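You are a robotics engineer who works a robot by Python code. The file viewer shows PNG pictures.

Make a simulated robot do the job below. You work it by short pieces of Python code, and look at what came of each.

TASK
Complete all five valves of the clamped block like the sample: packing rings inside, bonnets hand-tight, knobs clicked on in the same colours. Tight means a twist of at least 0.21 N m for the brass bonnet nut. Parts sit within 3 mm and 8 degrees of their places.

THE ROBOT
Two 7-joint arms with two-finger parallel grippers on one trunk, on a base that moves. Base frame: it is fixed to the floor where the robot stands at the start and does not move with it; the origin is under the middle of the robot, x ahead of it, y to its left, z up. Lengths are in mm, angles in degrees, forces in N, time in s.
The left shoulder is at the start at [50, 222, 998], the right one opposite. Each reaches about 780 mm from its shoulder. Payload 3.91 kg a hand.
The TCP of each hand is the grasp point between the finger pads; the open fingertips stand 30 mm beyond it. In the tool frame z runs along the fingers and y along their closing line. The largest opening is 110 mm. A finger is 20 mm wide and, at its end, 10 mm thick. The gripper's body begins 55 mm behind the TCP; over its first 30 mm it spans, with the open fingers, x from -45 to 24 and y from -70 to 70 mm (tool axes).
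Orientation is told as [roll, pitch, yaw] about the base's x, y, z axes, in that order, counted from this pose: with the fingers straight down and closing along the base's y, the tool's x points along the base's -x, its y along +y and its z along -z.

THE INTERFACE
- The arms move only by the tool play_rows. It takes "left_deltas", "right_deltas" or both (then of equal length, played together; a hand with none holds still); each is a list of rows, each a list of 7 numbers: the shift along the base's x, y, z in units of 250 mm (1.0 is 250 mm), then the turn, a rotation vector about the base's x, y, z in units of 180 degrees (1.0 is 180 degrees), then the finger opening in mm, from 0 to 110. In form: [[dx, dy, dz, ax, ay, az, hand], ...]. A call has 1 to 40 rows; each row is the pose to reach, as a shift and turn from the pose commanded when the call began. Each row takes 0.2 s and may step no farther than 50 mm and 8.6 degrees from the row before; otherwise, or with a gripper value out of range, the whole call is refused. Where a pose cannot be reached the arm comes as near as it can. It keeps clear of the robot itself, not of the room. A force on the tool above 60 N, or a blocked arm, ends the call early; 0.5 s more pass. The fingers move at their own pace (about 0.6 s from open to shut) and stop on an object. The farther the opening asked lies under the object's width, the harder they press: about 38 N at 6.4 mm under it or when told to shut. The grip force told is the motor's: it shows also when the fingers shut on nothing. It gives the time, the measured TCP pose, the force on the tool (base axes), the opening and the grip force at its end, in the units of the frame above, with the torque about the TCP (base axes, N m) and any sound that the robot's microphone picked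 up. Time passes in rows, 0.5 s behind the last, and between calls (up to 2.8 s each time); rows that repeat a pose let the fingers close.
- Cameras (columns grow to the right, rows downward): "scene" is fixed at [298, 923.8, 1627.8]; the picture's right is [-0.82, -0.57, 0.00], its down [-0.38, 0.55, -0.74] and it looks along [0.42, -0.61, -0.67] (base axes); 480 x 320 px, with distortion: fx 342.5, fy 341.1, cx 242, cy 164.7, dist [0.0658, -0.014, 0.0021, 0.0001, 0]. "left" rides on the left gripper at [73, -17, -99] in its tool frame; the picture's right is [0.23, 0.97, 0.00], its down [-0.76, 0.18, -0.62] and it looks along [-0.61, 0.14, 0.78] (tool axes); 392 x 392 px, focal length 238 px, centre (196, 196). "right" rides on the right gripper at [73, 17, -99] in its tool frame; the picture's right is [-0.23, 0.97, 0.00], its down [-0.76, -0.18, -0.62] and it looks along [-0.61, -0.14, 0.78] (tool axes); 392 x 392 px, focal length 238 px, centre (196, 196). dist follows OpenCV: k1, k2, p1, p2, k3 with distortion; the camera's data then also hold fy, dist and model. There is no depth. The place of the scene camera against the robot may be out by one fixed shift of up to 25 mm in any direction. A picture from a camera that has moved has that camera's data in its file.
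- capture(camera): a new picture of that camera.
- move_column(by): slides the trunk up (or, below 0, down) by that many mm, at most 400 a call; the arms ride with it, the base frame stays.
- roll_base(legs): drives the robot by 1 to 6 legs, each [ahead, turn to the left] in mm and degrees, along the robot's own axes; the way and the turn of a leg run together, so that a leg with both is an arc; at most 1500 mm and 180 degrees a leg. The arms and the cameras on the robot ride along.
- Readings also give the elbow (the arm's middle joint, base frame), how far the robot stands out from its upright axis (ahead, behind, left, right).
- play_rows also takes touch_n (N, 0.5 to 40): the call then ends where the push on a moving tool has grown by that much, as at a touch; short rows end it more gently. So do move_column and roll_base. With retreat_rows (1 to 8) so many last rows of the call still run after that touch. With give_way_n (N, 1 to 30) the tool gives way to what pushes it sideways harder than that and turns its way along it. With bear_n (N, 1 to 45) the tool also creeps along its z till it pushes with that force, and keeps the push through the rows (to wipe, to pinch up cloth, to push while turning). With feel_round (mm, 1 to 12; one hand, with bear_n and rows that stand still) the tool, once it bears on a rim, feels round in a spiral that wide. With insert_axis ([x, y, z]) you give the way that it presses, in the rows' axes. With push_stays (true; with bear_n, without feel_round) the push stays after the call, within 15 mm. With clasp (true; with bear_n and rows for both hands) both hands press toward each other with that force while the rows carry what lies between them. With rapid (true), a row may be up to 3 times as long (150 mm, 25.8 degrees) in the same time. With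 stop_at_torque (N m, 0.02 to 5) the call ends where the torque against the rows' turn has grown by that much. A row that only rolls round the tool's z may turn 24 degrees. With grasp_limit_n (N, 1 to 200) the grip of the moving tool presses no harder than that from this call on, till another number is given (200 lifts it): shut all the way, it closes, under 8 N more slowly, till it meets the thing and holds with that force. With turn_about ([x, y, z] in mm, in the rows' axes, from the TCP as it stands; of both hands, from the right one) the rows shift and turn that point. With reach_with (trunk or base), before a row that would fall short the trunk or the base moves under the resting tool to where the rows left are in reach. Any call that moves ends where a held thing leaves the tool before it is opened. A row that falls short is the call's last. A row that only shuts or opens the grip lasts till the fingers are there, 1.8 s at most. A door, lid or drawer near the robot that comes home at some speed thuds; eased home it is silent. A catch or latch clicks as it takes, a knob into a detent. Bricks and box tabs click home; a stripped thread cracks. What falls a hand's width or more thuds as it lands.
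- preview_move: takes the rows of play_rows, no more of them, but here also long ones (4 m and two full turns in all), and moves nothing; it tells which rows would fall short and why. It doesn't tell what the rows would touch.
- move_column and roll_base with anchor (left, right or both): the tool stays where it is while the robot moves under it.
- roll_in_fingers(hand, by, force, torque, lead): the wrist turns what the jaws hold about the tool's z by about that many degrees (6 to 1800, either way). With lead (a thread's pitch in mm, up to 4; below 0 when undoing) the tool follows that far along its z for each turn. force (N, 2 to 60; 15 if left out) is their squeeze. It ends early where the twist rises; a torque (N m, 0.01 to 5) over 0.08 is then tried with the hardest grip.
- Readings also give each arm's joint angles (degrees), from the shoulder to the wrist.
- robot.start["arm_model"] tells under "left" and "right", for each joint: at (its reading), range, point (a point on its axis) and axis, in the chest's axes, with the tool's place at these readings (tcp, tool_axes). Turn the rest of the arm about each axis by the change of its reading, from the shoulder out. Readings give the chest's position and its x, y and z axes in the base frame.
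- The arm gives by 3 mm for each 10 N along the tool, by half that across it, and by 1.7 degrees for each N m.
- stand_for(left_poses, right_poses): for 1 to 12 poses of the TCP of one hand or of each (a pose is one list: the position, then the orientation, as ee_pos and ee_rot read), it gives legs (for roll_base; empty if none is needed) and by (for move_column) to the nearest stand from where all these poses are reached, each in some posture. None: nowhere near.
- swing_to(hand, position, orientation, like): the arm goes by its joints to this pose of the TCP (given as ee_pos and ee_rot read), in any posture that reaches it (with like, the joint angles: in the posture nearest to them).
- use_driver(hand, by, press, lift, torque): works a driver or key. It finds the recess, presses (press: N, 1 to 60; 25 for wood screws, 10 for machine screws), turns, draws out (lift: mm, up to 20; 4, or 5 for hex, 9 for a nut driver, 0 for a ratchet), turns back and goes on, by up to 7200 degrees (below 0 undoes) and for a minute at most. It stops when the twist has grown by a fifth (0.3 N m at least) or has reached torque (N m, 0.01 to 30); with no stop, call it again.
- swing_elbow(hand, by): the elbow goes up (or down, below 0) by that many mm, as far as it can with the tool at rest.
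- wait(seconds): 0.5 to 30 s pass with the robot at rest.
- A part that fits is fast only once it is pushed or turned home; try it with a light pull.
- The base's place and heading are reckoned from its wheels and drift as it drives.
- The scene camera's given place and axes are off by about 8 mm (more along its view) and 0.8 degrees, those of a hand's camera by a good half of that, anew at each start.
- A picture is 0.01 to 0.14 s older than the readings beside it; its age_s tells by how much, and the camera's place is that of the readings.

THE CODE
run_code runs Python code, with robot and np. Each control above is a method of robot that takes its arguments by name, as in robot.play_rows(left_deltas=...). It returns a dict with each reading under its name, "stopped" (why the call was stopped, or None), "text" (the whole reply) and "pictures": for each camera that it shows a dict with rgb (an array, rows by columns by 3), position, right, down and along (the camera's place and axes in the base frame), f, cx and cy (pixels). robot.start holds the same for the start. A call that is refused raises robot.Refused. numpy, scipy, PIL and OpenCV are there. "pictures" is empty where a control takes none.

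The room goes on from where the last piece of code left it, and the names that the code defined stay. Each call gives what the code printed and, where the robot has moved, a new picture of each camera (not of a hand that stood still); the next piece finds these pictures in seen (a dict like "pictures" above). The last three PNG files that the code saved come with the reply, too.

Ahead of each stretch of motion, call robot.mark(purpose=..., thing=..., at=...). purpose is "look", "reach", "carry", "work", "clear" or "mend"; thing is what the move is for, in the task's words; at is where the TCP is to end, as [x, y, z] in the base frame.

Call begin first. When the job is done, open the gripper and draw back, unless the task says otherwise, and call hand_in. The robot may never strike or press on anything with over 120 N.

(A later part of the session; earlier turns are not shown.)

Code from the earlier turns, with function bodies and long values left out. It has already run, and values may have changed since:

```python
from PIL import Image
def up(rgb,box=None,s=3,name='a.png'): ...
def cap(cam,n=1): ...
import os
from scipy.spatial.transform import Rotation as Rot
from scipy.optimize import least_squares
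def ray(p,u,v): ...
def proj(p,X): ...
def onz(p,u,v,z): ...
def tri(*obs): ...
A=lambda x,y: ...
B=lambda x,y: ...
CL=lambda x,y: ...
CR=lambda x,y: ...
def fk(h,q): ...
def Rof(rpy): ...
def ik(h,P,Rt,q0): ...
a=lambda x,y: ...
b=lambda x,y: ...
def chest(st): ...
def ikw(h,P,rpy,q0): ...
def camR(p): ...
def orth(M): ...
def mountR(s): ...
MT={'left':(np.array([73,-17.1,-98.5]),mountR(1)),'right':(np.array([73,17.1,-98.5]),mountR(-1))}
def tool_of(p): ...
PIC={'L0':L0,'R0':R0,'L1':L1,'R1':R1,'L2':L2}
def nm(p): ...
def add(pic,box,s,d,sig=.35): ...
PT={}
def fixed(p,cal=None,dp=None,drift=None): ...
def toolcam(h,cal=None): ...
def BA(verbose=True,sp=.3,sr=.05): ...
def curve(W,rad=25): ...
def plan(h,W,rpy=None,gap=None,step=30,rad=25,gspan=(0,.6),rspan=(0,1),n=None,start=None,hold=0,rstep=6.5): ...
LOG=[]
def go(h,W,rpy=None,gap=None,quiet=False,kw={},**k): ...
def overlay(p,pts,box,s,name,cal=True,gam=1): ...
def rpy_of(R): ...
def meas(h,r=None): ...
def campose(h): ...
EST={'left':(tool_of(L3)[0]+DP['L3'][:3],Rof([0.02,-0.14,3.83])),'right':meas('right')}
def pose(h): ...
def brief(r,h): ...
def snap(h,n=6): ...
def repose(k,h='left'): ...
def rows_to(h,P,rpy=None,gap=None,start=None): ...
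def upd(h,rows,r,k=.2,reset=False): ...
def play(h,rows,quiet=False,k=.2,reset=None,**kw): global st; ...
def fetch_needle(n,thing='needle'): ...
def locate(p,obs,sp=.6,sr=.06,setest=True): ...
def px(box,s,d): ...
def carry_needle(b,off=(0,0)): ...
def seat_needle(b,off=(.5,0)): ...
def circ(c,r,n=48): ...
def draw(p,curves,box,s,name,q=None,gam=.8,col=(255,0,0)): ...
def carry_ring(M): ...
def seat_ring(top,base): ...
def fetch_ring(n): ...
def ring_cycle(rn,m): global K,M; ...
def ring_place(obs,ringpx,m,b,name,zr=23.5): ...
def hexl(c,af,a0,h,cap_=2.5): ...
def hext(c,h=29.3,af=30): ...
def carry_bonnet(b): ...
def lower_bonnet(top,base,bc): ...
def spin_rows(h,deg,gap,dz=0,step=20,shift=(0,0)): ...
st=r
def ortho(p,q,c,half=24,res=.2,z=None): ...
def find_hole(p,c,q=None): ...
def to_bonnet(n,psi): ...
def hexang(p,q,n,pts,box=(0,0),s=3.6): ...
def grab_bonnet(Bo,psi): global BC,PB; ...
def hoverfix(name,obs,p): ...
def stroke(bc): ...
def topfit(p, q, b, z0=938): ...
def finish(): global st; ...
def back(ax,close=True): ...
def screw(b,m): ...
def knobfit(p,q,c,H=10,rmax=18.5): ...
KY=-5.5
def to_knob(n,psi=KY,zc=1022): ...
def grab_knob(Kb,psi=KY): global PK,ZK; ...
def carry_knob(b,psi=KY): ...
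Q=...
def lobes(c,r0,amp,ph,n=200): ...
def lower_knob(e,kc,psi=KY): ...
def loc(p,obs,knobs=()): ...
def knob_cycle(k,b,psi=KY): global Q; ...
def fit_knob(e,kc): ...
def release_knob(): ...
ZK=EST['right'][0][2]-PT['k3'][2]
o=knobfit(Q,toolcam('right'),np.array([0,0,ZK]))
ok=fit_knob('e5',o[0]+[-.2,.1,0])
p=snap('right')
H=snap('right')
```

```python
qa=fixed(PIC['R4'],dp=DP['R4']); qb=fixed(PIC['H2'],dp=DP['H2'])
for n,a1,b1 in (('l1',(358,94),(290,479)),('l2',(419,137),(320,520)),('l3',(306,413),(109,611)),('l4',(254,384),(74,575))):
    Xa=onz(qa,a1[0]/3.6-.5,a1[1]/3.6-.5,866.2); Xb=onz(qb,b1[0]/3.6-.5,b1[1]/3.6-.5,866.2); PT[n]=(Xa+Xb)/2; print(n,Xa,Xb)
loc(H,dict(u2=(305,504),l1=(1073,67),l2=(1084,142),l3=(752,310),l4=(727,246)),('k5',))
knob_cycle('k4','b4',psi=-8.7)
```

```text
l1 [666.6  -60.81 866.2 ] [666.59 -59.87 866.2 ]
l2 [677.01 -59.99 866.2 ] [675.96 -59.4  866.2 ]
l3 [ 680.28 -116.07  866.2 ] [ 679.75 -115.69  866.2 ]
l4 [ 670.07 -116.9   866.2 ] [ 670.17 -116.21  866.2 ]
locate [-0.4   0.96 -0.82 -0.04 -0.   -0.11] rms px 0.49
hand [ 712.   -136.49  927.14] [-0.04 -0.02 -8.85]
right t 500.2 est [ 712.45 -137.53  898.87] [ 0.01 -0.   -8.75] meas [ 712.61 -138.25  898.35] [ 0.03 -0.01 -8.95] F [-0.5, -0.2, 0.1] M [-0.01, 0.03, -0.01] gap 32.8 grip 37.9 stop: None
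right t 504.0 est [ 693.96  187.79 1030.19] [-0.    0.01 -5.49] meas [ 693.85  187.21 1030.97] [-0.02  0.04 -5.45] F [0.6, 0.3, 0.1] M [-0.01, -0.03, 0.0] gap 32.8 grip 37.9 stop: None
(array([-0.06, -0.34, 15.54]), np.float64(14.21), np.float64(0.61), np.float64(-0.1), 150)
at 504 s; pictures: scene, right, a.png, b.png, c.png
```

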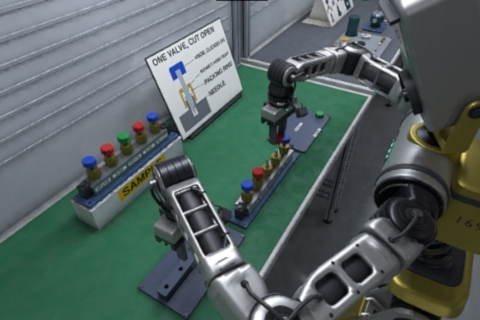

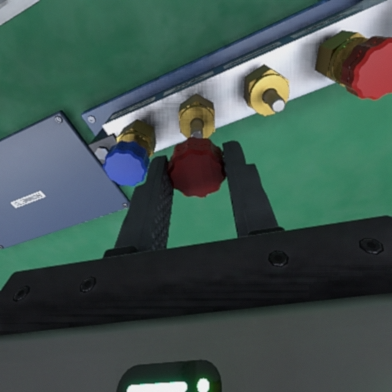

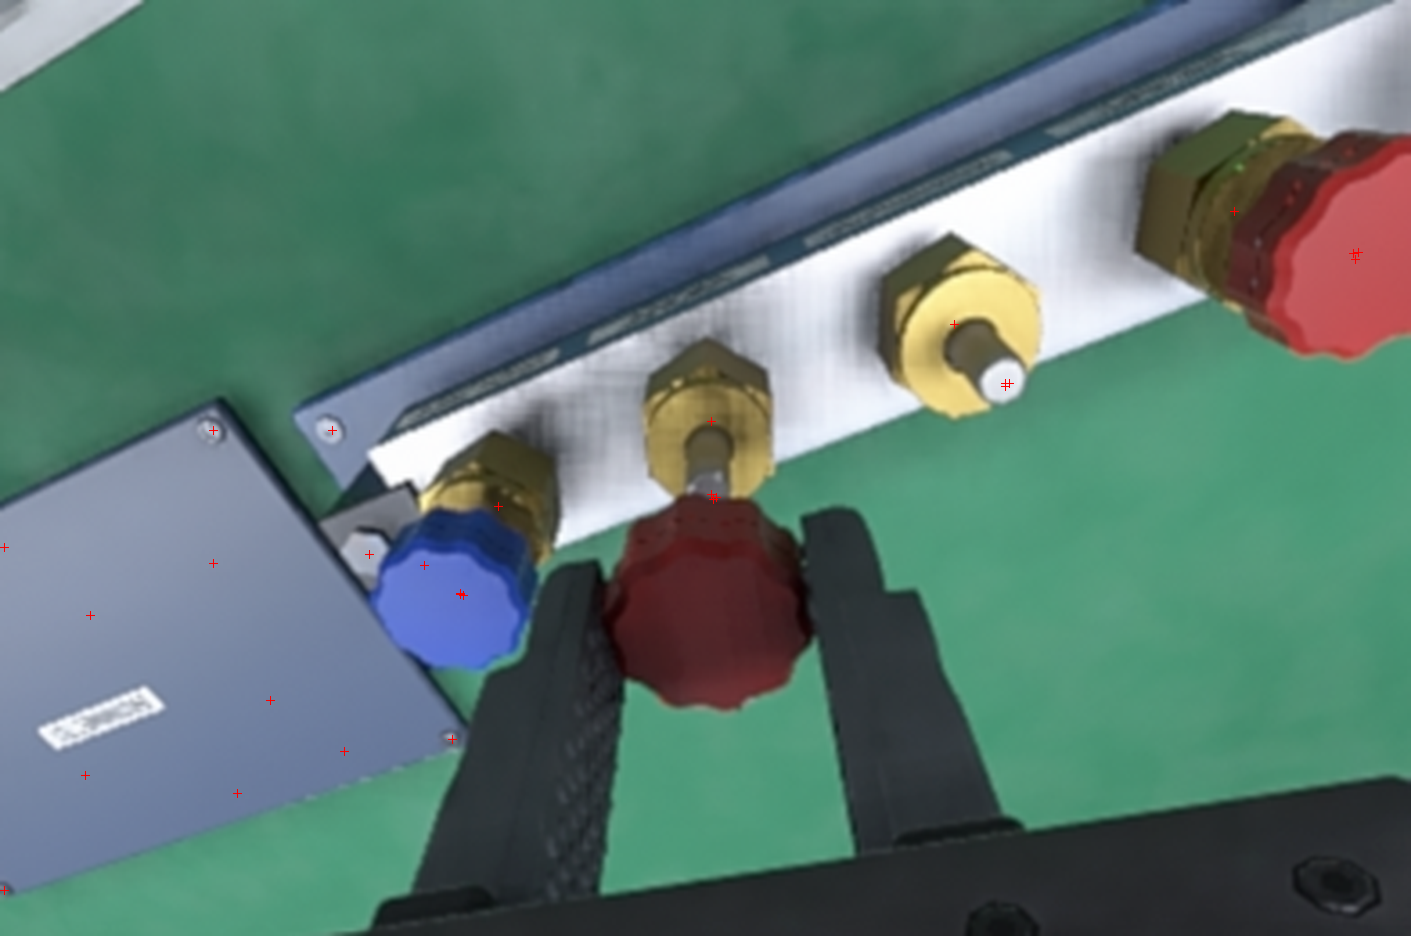

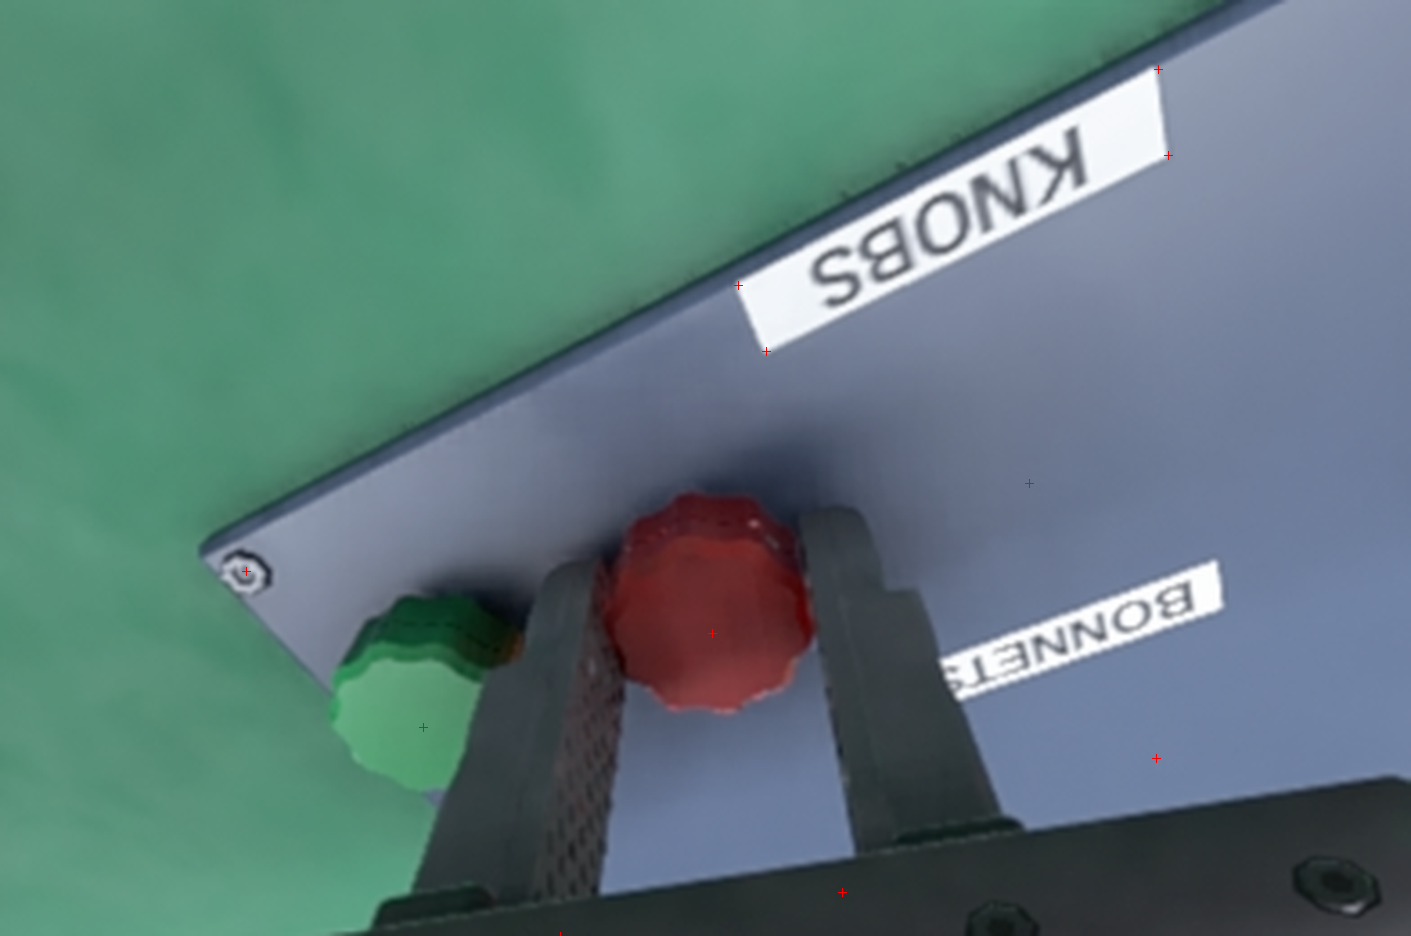

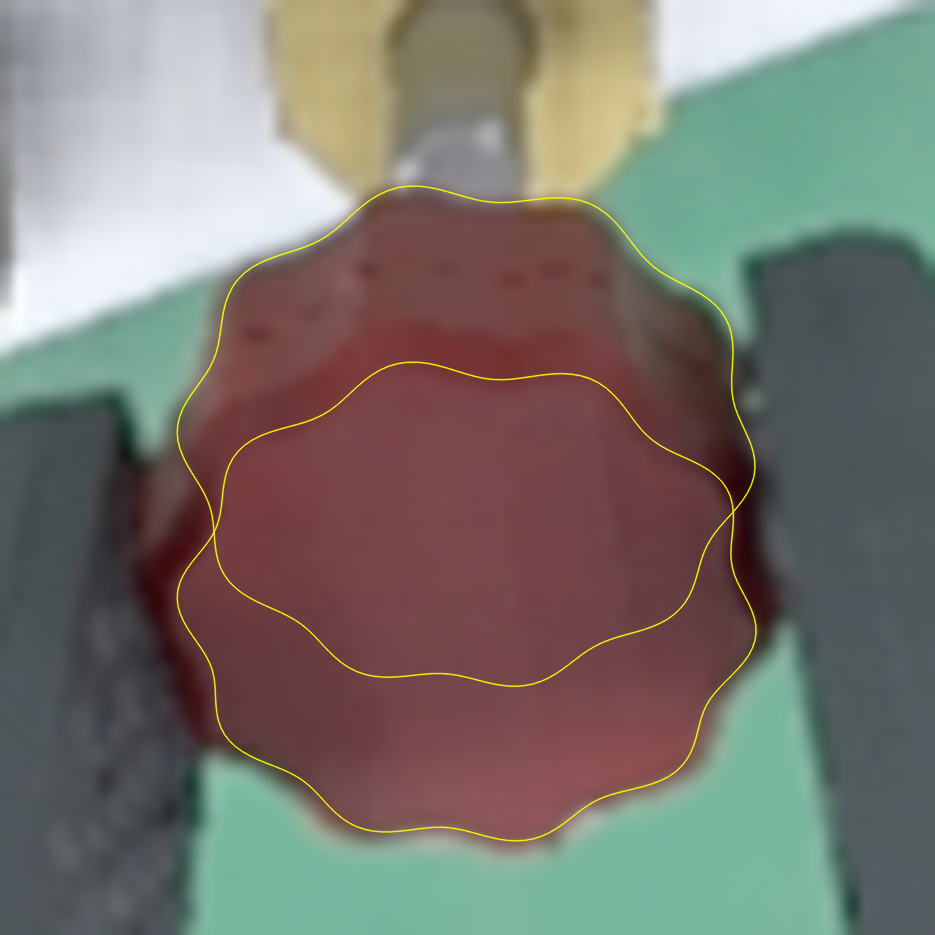

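```python
loc(Q,dict(t3=(330,430),u1=(210,430),u3=(450,739),e3=(1002,381)))
print('blue knob 5 top',knobfit(Q,fixed(Q),np.r_[PT['e5'][:2],971.7]),PT['e5'])
ok=fit_knob('e4',np.array([-.3,-.2,ZK])); print(ok)
p=snap('right'); overlay(p,PT.values(),(0,0,392,260),3.6,'b.png',gam=.8)
if ok:
    release_knob()
    r=to_knob('k5',zc=1030)
    H=snap('right'); overlay(H,PT.values(),(0,0,392,260),3.6,'a.png',gam=.8)
```

```text
locate [ 0.5   0.45 -0.15  0.03  0.03 -0.03] rms px 0.08
hand [ 694.46  188.24 1030.05] [ 0.02  0.04 -5.52]
blue knob 5 top (array([698.01, 127.83, 971.7 ]), np.float64(14.38), np.float64(0.57), np.float64(-5.5), 168) [698.03 127.77 963.5 ]
right t 507.3 est [693.22 188.17 986.3 ] [ 0.02 -0.   -5.5 ] meas [693.27 188.2  986.3 ] [ 0.12 -0.02 -5.52] F [3.2, 1.2, -2.3] M [0.03, -0.08, 0.0] gap 32.8 grip 37.7 stop: stopped in row 14 (right hand): the force on the tool changed by as much as was asked; the commanded pose now lies on the row's line, as far along as the tool got
   > heard: snap
needle in knob by 9.5
right t 508.9 est [693.25 188.14 986.3 ] [ 0.2  -0.11 -5.51] meas [693.25 188.14 986.3 ] [ 0.2  -0.11 -5.51] F [1.0, 0.8, 19.0] M [-0.13, 0.13, -0.01] gap 32.8 grip 37.6 stop: None
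right t 509.8 est [693.36 188.2  986.31] [ 0.11  0.07 -5.51] meas [693.36 188.2  986.31] [ 0.11  0.07 -5.51] F [-0.3, 2.7, -0.5] M [0.01, -0.02, -0.02] gap 32.8 grip 37.9 stop: None
depth 9.5 pull -0.5 rose 0.0
False
at 510 s; pictures: scene, right, b.png
```

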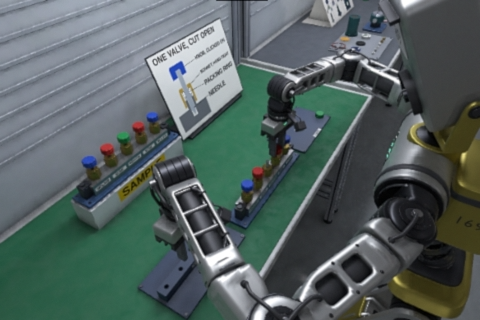

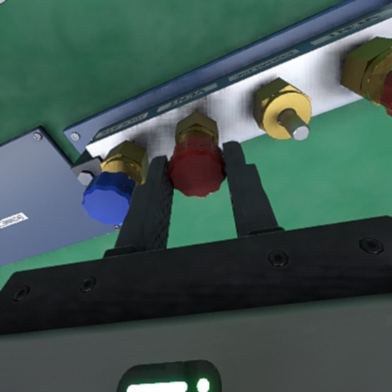

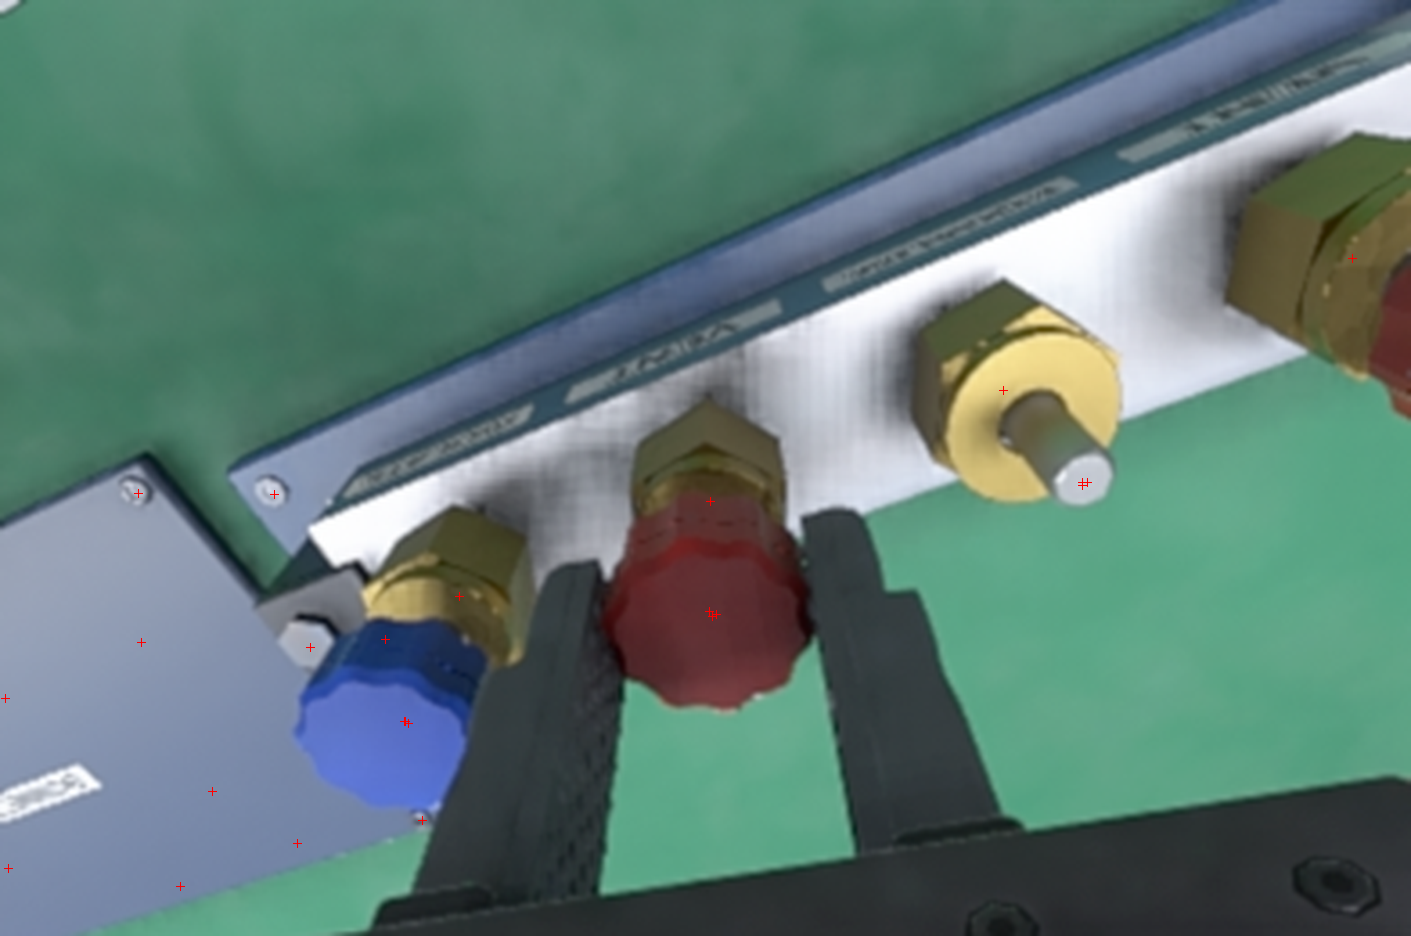

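```python
r=play('right',[[0,0,z/250,0,0,0,0.] for z in (1.2,2.2,2.2)],reset=True)
if r['right_wrist_force'][2]<-2.5 and EST['right'][0][2]<987.5:
    release_knob()
    r=to_knob('k5',zc=1030)
    H=snap('right'); overlay(H,PT.values(),(0,0,392,260),3.6,'a.png',gam=.8)
```

```text
right t 510.5 est [693.37 188.2  986.31] [ 0.12  0.06 -5.52] meas [693.37 188.2  986.31] [ 0.12  0.06 -5.52] F [3.0, 3.1, -6.8] M [0.09, -0.1, 0.0] gap 32.8 grip 37.9 stop: None
right t 516.0 est [ 711.98 -191.    927.83] [-0.   -0.06 -5.46] meas [ 712.79 -192.4   927.17] [-0.02 -0.32 -5.3 ] F [-0.7, 0.7, 0.0] M [0.0, -0.04, 0.0] gap 40.6 grip 0.2 stop: None
at 516 s; pictures: scene, right, a.png
```

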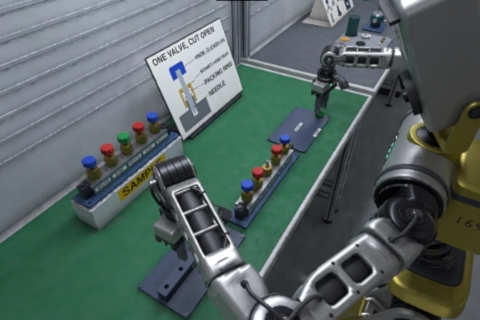

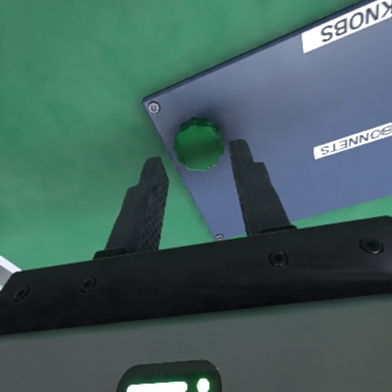

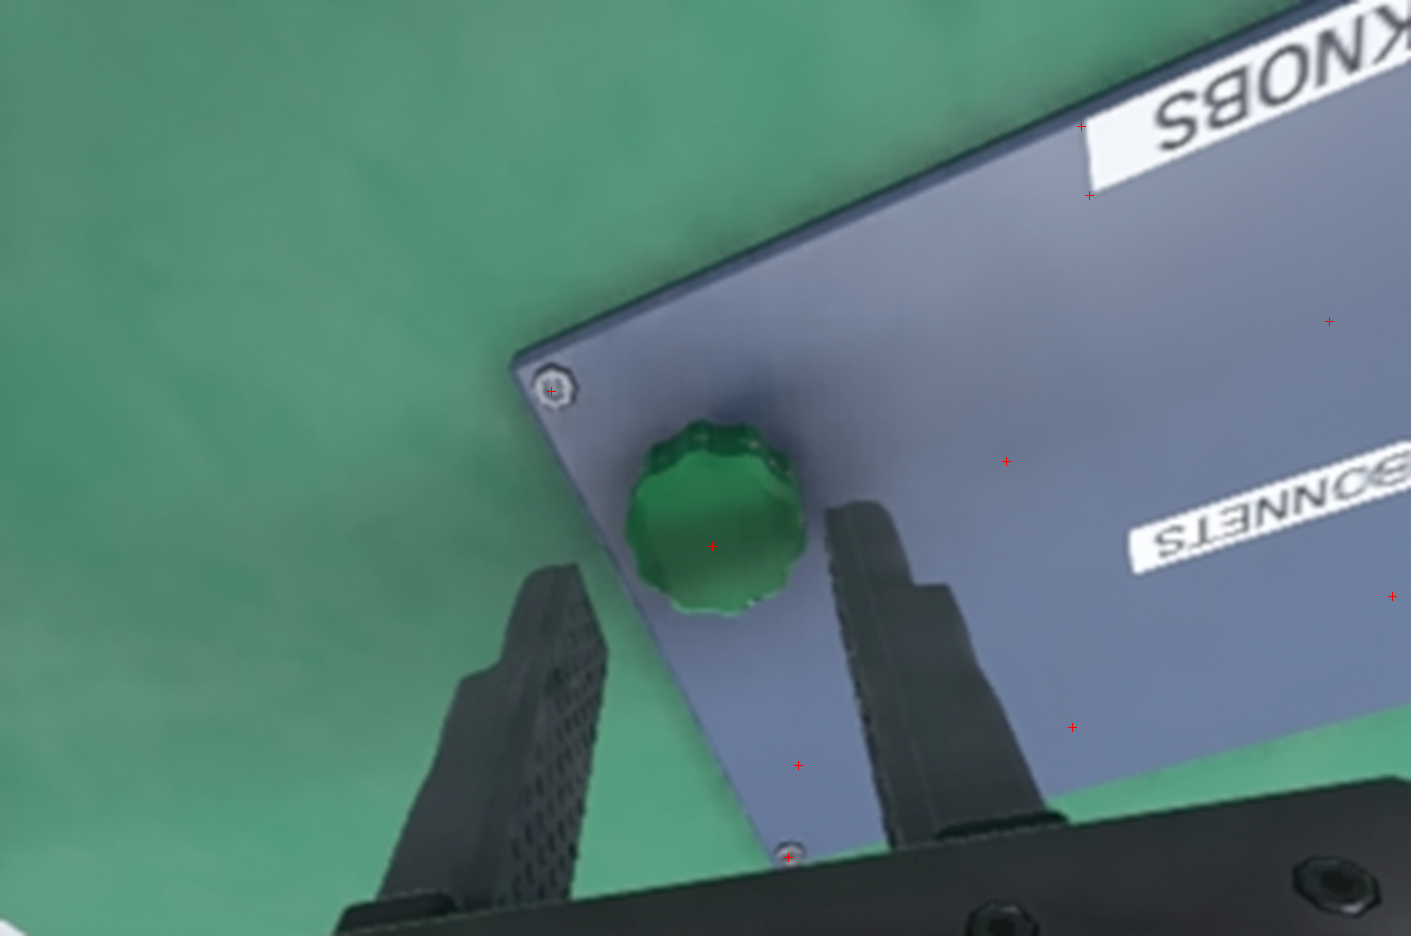

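```python
loc(H,dict(u2=(554,387),u4=(790,853),l3=(1093,191),l4=(1085,121)))
knob_cycle('k5','b3')
```

```text
locate [ 0.31 -0.71  0.61 -0.02 -0.04  0.02] rms px 0.11
hand [ 712.29 -191.7   928.44] [-0.02 -0.11 -5.44]
right t 517.5 est [ 711.83 -190.79  898.9 ] [-0.01 -0.05 -5.47] meas [ 712.07 -191.35  898.48] [-0.03 -0.24 -5.34] F [0.5, 0.0, 0.5] M [0.0, 0.0, -0.02] gap 32.5 grip 38.0 stop: None
right t 521.9 est [ 690.33  247.96 1030.05] [ 0.02  0.01 -5.47] meas [ 689.96  248.6  1030.23] [ 0.11  0.05 -5.37] F [-0.2, 0.5, 0.1] M [0.02, 0.03, 0.0] gap 32.7 grip 38.3 stop: None
(array([ 0.23, -0.28, 15.58]), np.float64(14.39), np.float64(0.4), np.float64(-0.3), 145)
at 522 s; pictures: scene, right, a.png, b.png, c.png
```

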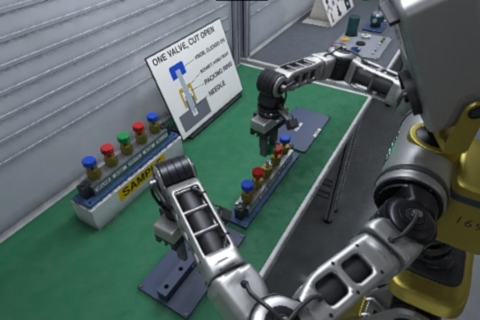

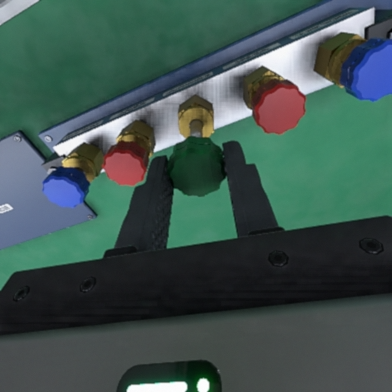

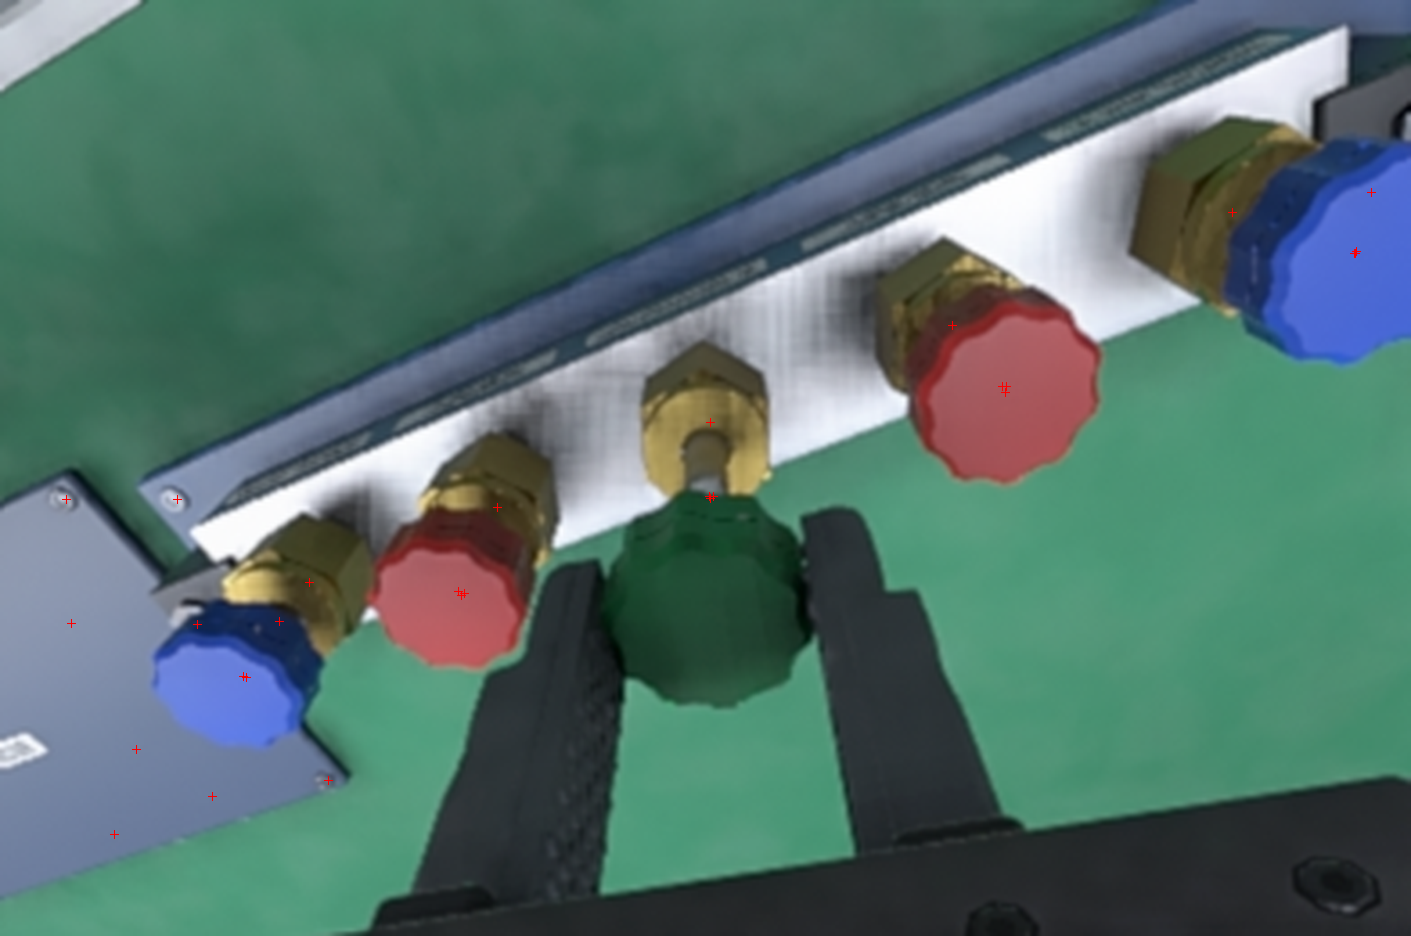

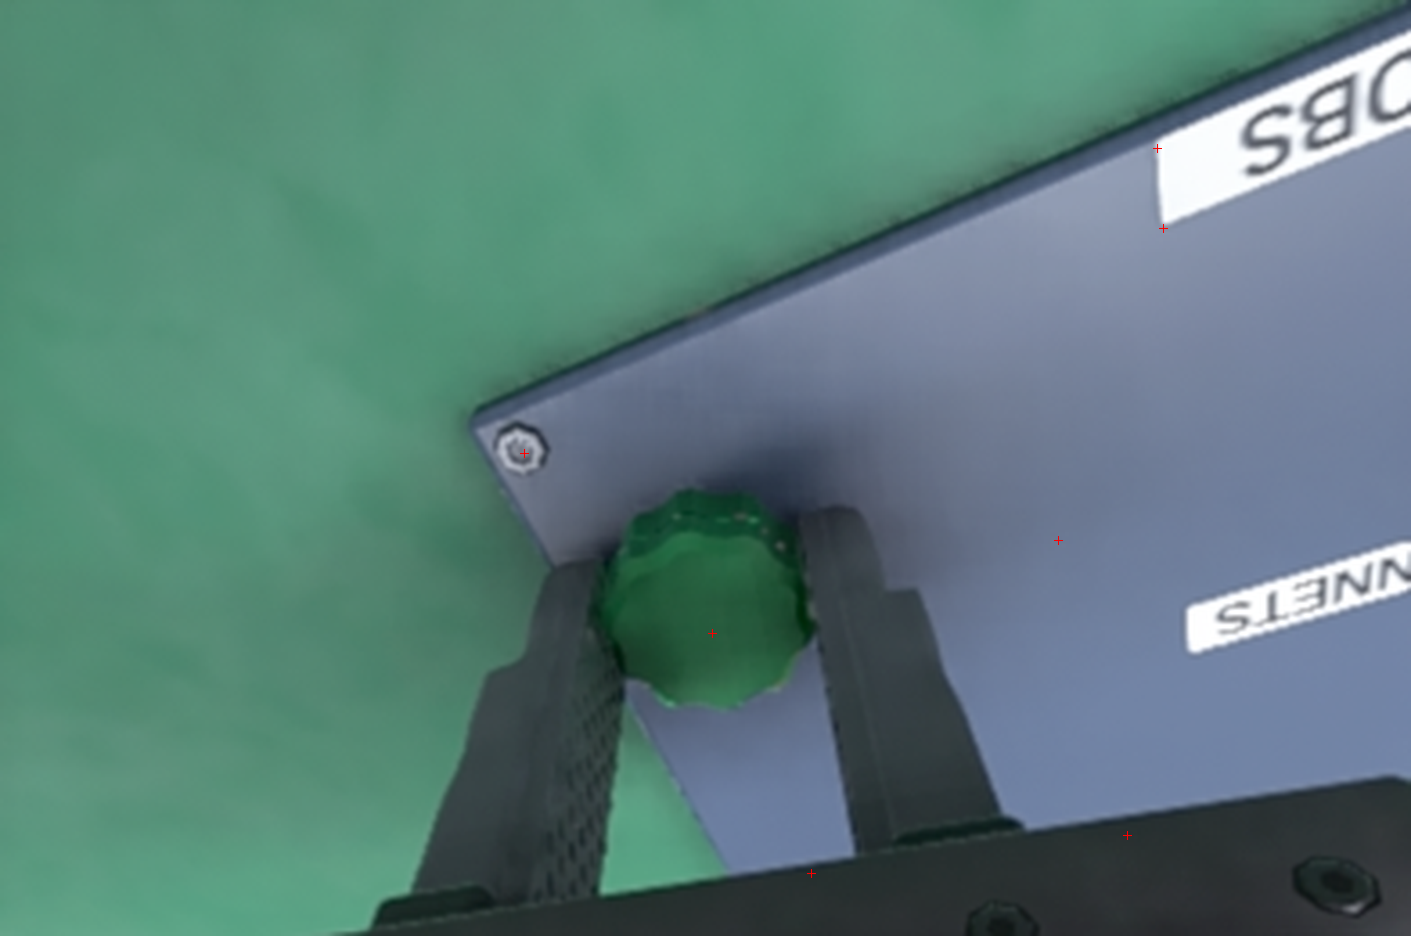

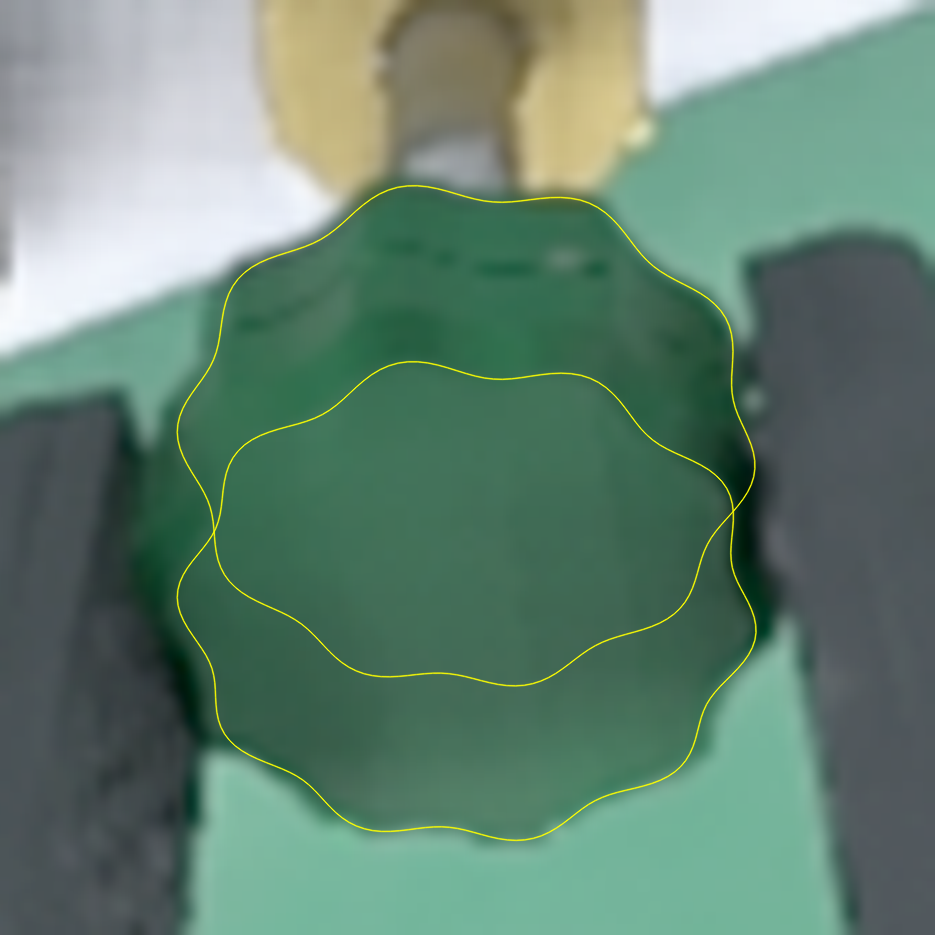

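```python
for i in (2,4,5): PT['kt%d'%i]=np.r_[PT['e%d'%i][:2],971.7]
loc(Q,dict(t3=(173,499),u1=(62,499),u3=(324,780)),('kt2','kt4','kt5'))
def fit_knob(e,kc):
    d=lower_knob(e,kc)
    if d<1.8: print('not on the needle'); return False
    T=EST['right'][0]; F=np.array(st['right_wrist_force']); sh=np.clip(F[:2]*.2,-1,1)*(np.abs(F[:2])>1.2)
    robot.mark(purpose='work',thing='knob',at=[float(T[0]),float(T[1]),987])
    r=play('right',[[float(sh[0]/250),float(sh[1]/250),0,0,0,0,0.]]*6,bear_n=20)
    snapd='snap' in r['text'] or 'snap' in LOG[-2]
    z1=EST['right'][0][2]; up_=r['right_wrist_force'][2]*.5+2.6
    if not snapd: print('no snap heard'); return False
    r=play('right',[[0,0,float(up_*f/250),0,0,0,0.] for f in (.35,.7,1,1)],reset=True)
    print('depth',round(963.3+kc[2]+17-z1,1),'pull',r['right_wrist_force'][2],'rose',round(EST['right'][0][2]-z1,1))
    return r['right_wrist_force'][2]<-2.5
ok=fit_knob('e3',np.array([.1,-.2,ZK])); print(ok)
p=snap('right'); overlay(p,[],(0,0,392,260),3.6,'a.png',gam=.8)
```

```text
locate [-0.04  0.31 -0.33  0.1  -0.09  0.1 ] rms px 0.12
hand [ 690.28  248.28 1029.72] [ 0.14 -0.07 -5.38]
right t 524.7 est [690.27 247.93 992.86] [ 0.02 -0.01 -5.57] meas [691.17 248.08 992.86] [ 0.08 -0.06 -5.87] F [1.7, 0.0, 0.9] M [0.01, 0.0, -0.02] gap 32.7 grip 37.9 stop: stopped in row 11 (right hand): the force on the tool changed by as much as was asked; the commanded pose now lies on the row's line, as far along as the tool got
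needle in knob by 3.0
right t 526.0 est [690.75 247.84 986.3 ] [ 0.08 -0.22 -5.89] meas [690.75 247.84 986.3 ] [ 0.08 -0.22 -5.89] F [4.2, -2.2, 20.7] M [-0.18, 0.1, 0.01] gap 32.7 grip 37.8 stop: None
   > heard: snap
right t 526.9 est [691.25 247.63 986.09] [-0.01 -0.12 -5.88] meas [691.25 247.63 986.09] [-0.01 -0.12 -5.88] F [3.7, 0.8, -7.0] M [-0.01, -0.12, 0.02] gap 32.7 grip 37.6 stop: None
depth 9.6 pull -7.0 rose -0.2
True
at 527 s; pictures: scene, right, a.png
```

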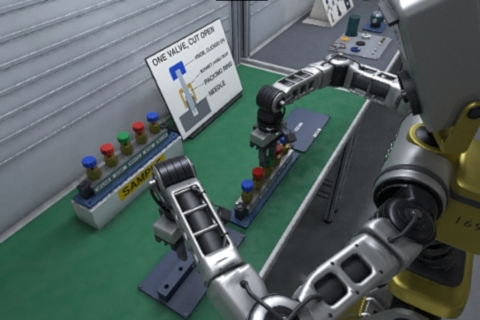

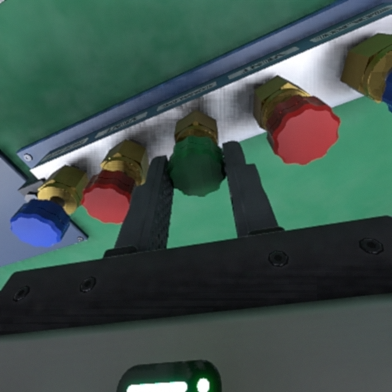

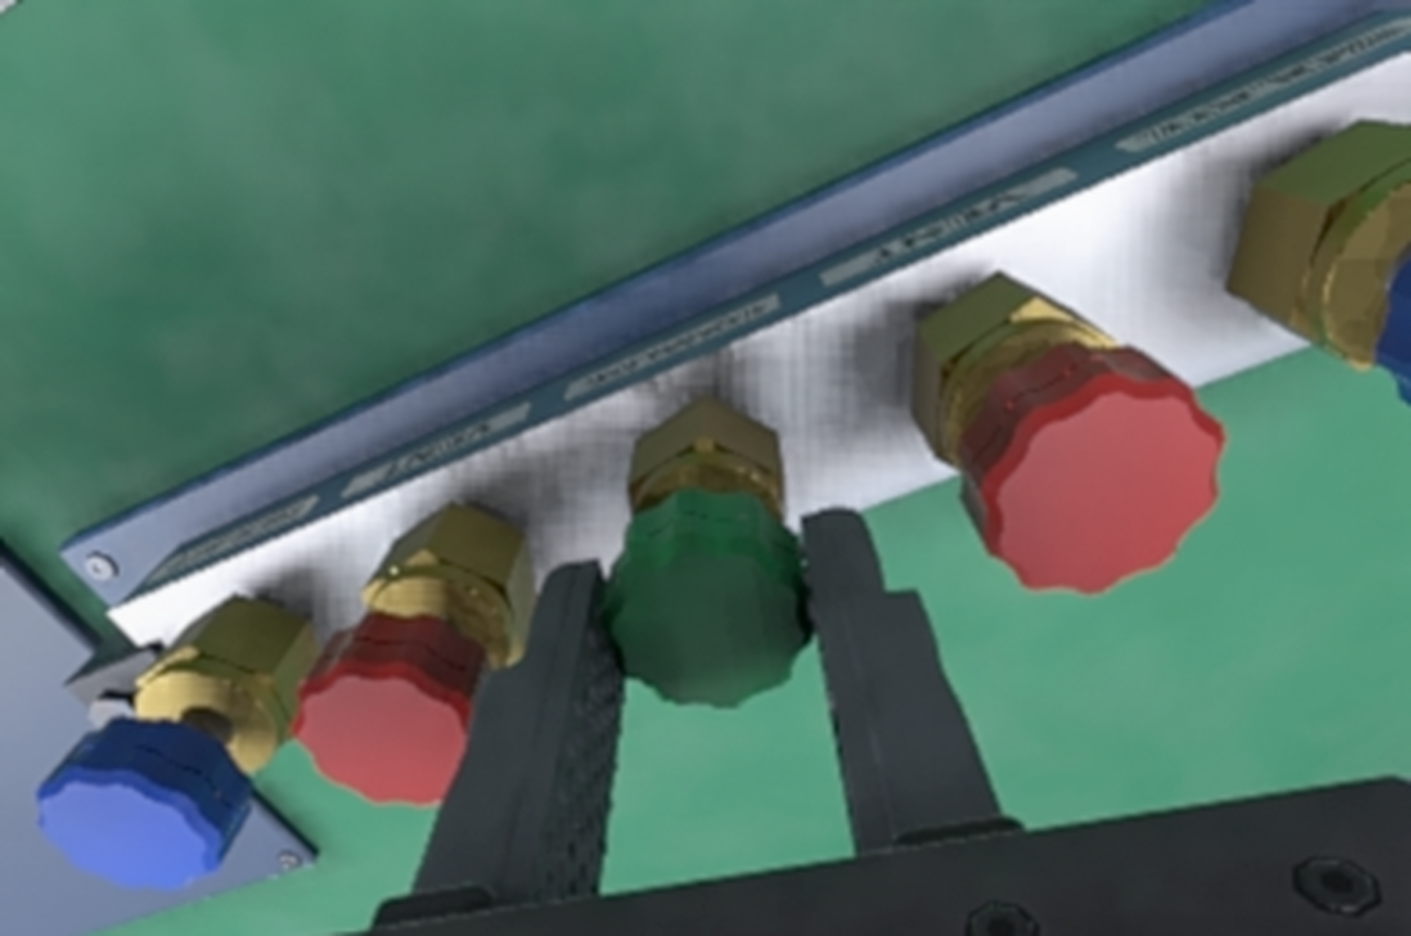

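```python
release_knob()
T=EST['right'][0]
robot.mark(purpose='clear',thing='knob',at=[615,230,1100])
r=go('right',[[T[0],T[1],1065],[615,230,1100]],[0,0,KY],100,step=34,rad=35,gspan=(.42,1))
F1=snap('right',8); overlay(F1,PT.values(),(0,30,392,260),3.6,'a.png',gam=.9)
sc4=cap('scene',8); up(sc4['rgb'],(60,100,340,235),5,'b.png')
```

```text
! off by [ 0.02  2.62 -0.62]
right t 530.1 est [ 615.    230.52 1099.88] [-0.02  0.05 -5.47] meas [ 615.02  232.62 1099.38] [-0.09  0.26 -5.34] F [0.8, 0.4, 1.2] M [0.01, 0.01, 0.02] gap 100.3 grip 0.1 stop: None
at 530 s; pictures: scene, right, a.png, b.png
```

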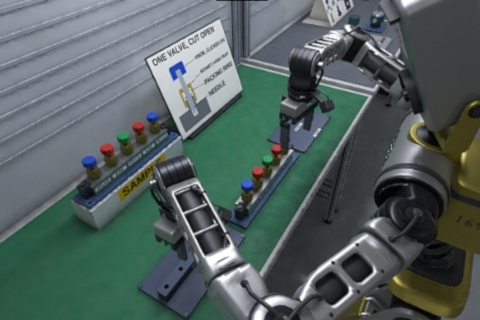

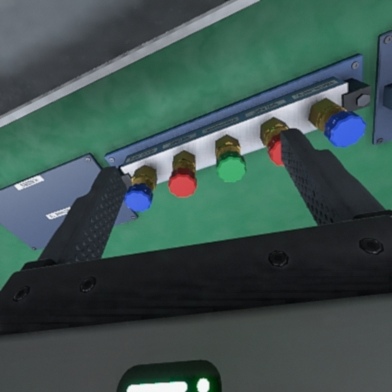

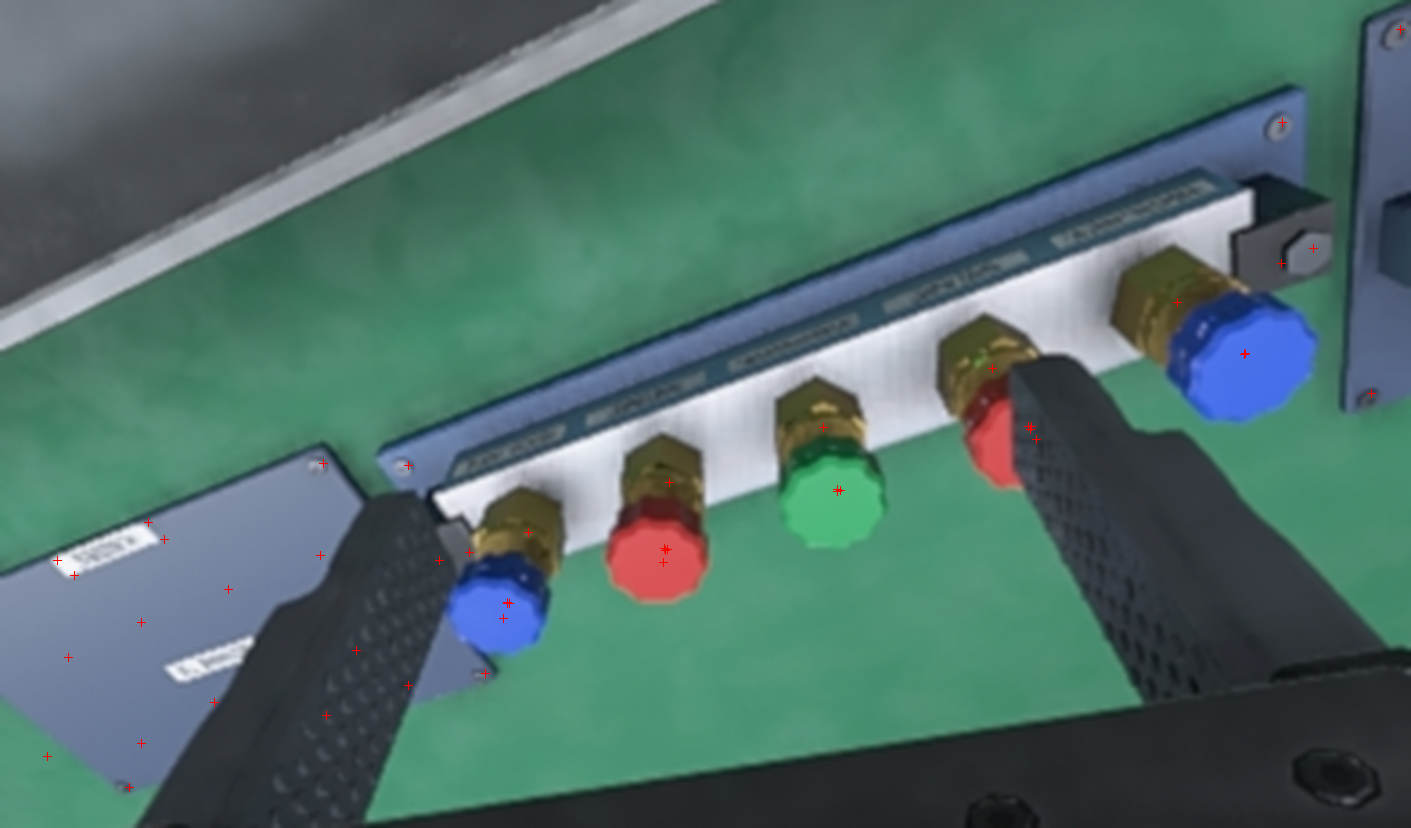

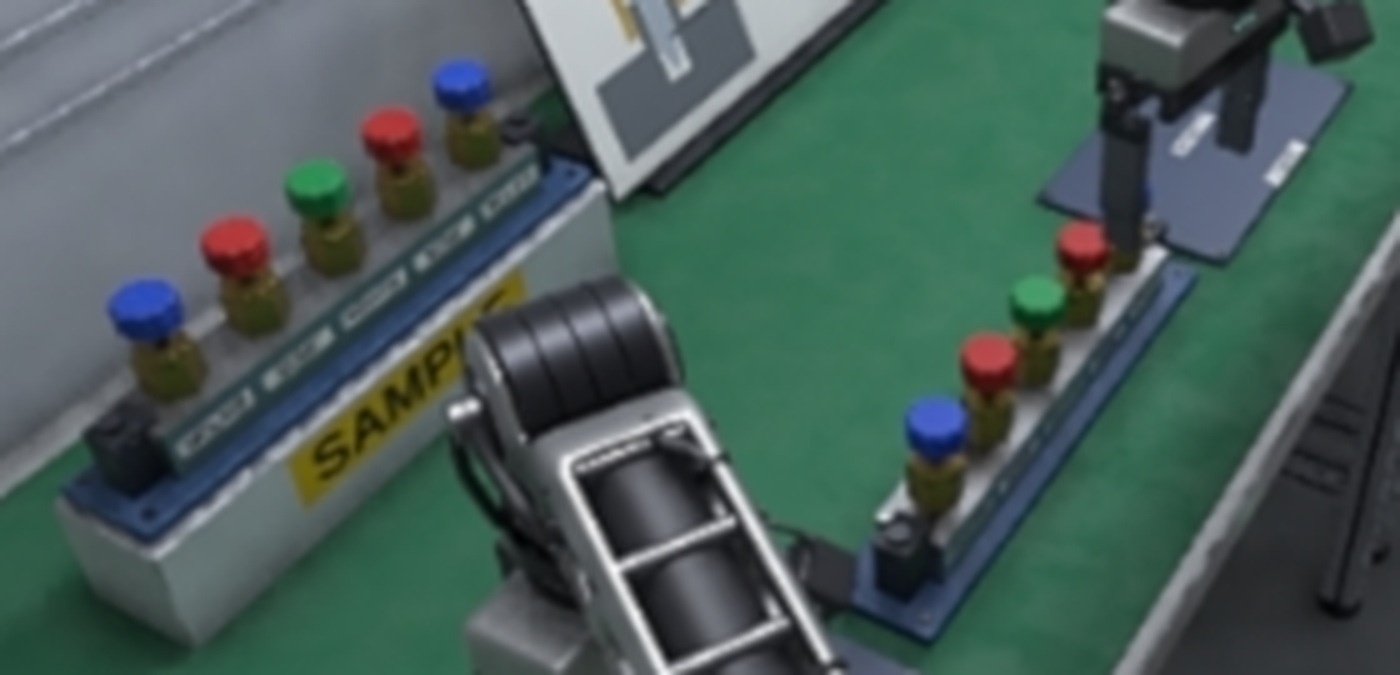

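```python
o=px((0,30),3.6,dict(t1=(1279,127),t3=(402,467),u1=(316,465),s2=(1369,398),s1=(1396,34),u3=(481,675),u4=(123,787),clampL=(1308,254)))
T,Rt=locate(F1,o,sp=3,sr=.2); t,Rm=MT['right']; R=Rt@Rm; F1.update(position=T+Rt@t,right=R[:,0],down=R[:,1],along=R[:,2]); q=fixed(F1)
for i in (1,3,4,5):
    f=knobfit(F1,q,np.r_[PT['e%d'%i][:2],971.7]); print(i,'top centre off the port axis at z 971.7:',(f[0]-PT['b%d'%i])[:2],'r',f[1])
# scene camera: fit its pose on known points, then compare stacks
SP=[(A(1011,367)[1:],'s1'),(A(646,196)[1:],'s2'),(A(507,1072)[1:],'s3'),(A(96,824)[1:],'s4'),(B(258,808)[1:],'b1'),(B(339,704)[1:],'b2'),(B(414,609)[1:],'b3'),(B(484,521)[1:],'b4'),(B(549,439)[1:],'b5'),(B(666,372)[1:],'k1'),(B(837,150)[1:],'k5'),(A(776,166)[1:],'n1'),(A(303,733)[1:],'n5')]
def scam(d):
    D=Rot.from_rotvec(np.radians(d[3:])).as_matrix(); c=dict(sc4); c.update(position=sc4['position']+d[:3],right=D@sc4['right'],down=D@sc4['down'],along=D@sc4['along']); return c
s=least_squares(lambda d:np.r_[np.concatenate([proj(scam(d),PT[n])-uv for uv,n in SP])/.3,d/[20,20,20,.8,.8,.8]],np.zeros(6)); C=scam(s.x); print(s.x)
def stack(c,zt): return [circ(np.r_[c[:2],zt],14.5),circ(np.r_[c[:2],zt-17],16),circ(np.r_[c[:2],zt-33],14.7),circ(np.r_[c[:2],zt-61.5],16)]
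draw(sc4,sum([stack(PT['b%d'%i],971.7) for i in (1,2,3,4)],[]),(232,138,292,208),11,'a.png',C,col=(255,255,0))
uv=[(60+x/8-.5,100+y/8-.5) for x,y in ((232,482),(376,380),(507,287),(627,203),(739,124))]
z=least_squares(lambda z:[np.linalg.norm(onz(C,*uv[0],z[0])-onz(C,*uv[4],z[0]))-240],[1020]).x[0]; print('sample knob tops at',z)
draw(sc4,sum([stack(onz(C,*u,z),z) for u in uv[:4]],[]),(76,116,151,186),11,'b.png',C,col=(255,255,0))
a_=Image.open('a.png'); b_=Image.open('b.png'); im=Image.new('RGB',(a_.width+b_.width,770)); im.paste(b_,(0,0)); im.paste(a_,(b_.width,0)); im.save('a.png'); os.remove('b.png')
```

```text
locate [ 0.03  2.46 -1.61 -0.12 -0.    0.15] rms px 0.21
1 top centre off the port axis at z 971.7: [-0.48  0.51] r 14.58
3 top centre off the port axis at z 971.7: [0.19 0.13] r 15.12
4 top centre off the port axis at z 971.7: [-0.93  0.59] r 14.13
5 top centre off the port axis at z 971.7: [ 0.11 -0.04] r 14.34
[11.9   1.35 -0.97 -0.2  -1.14 -0.37]
sample knob tops at 1055.1547701158977
at 530 s; pictures: a.png
```

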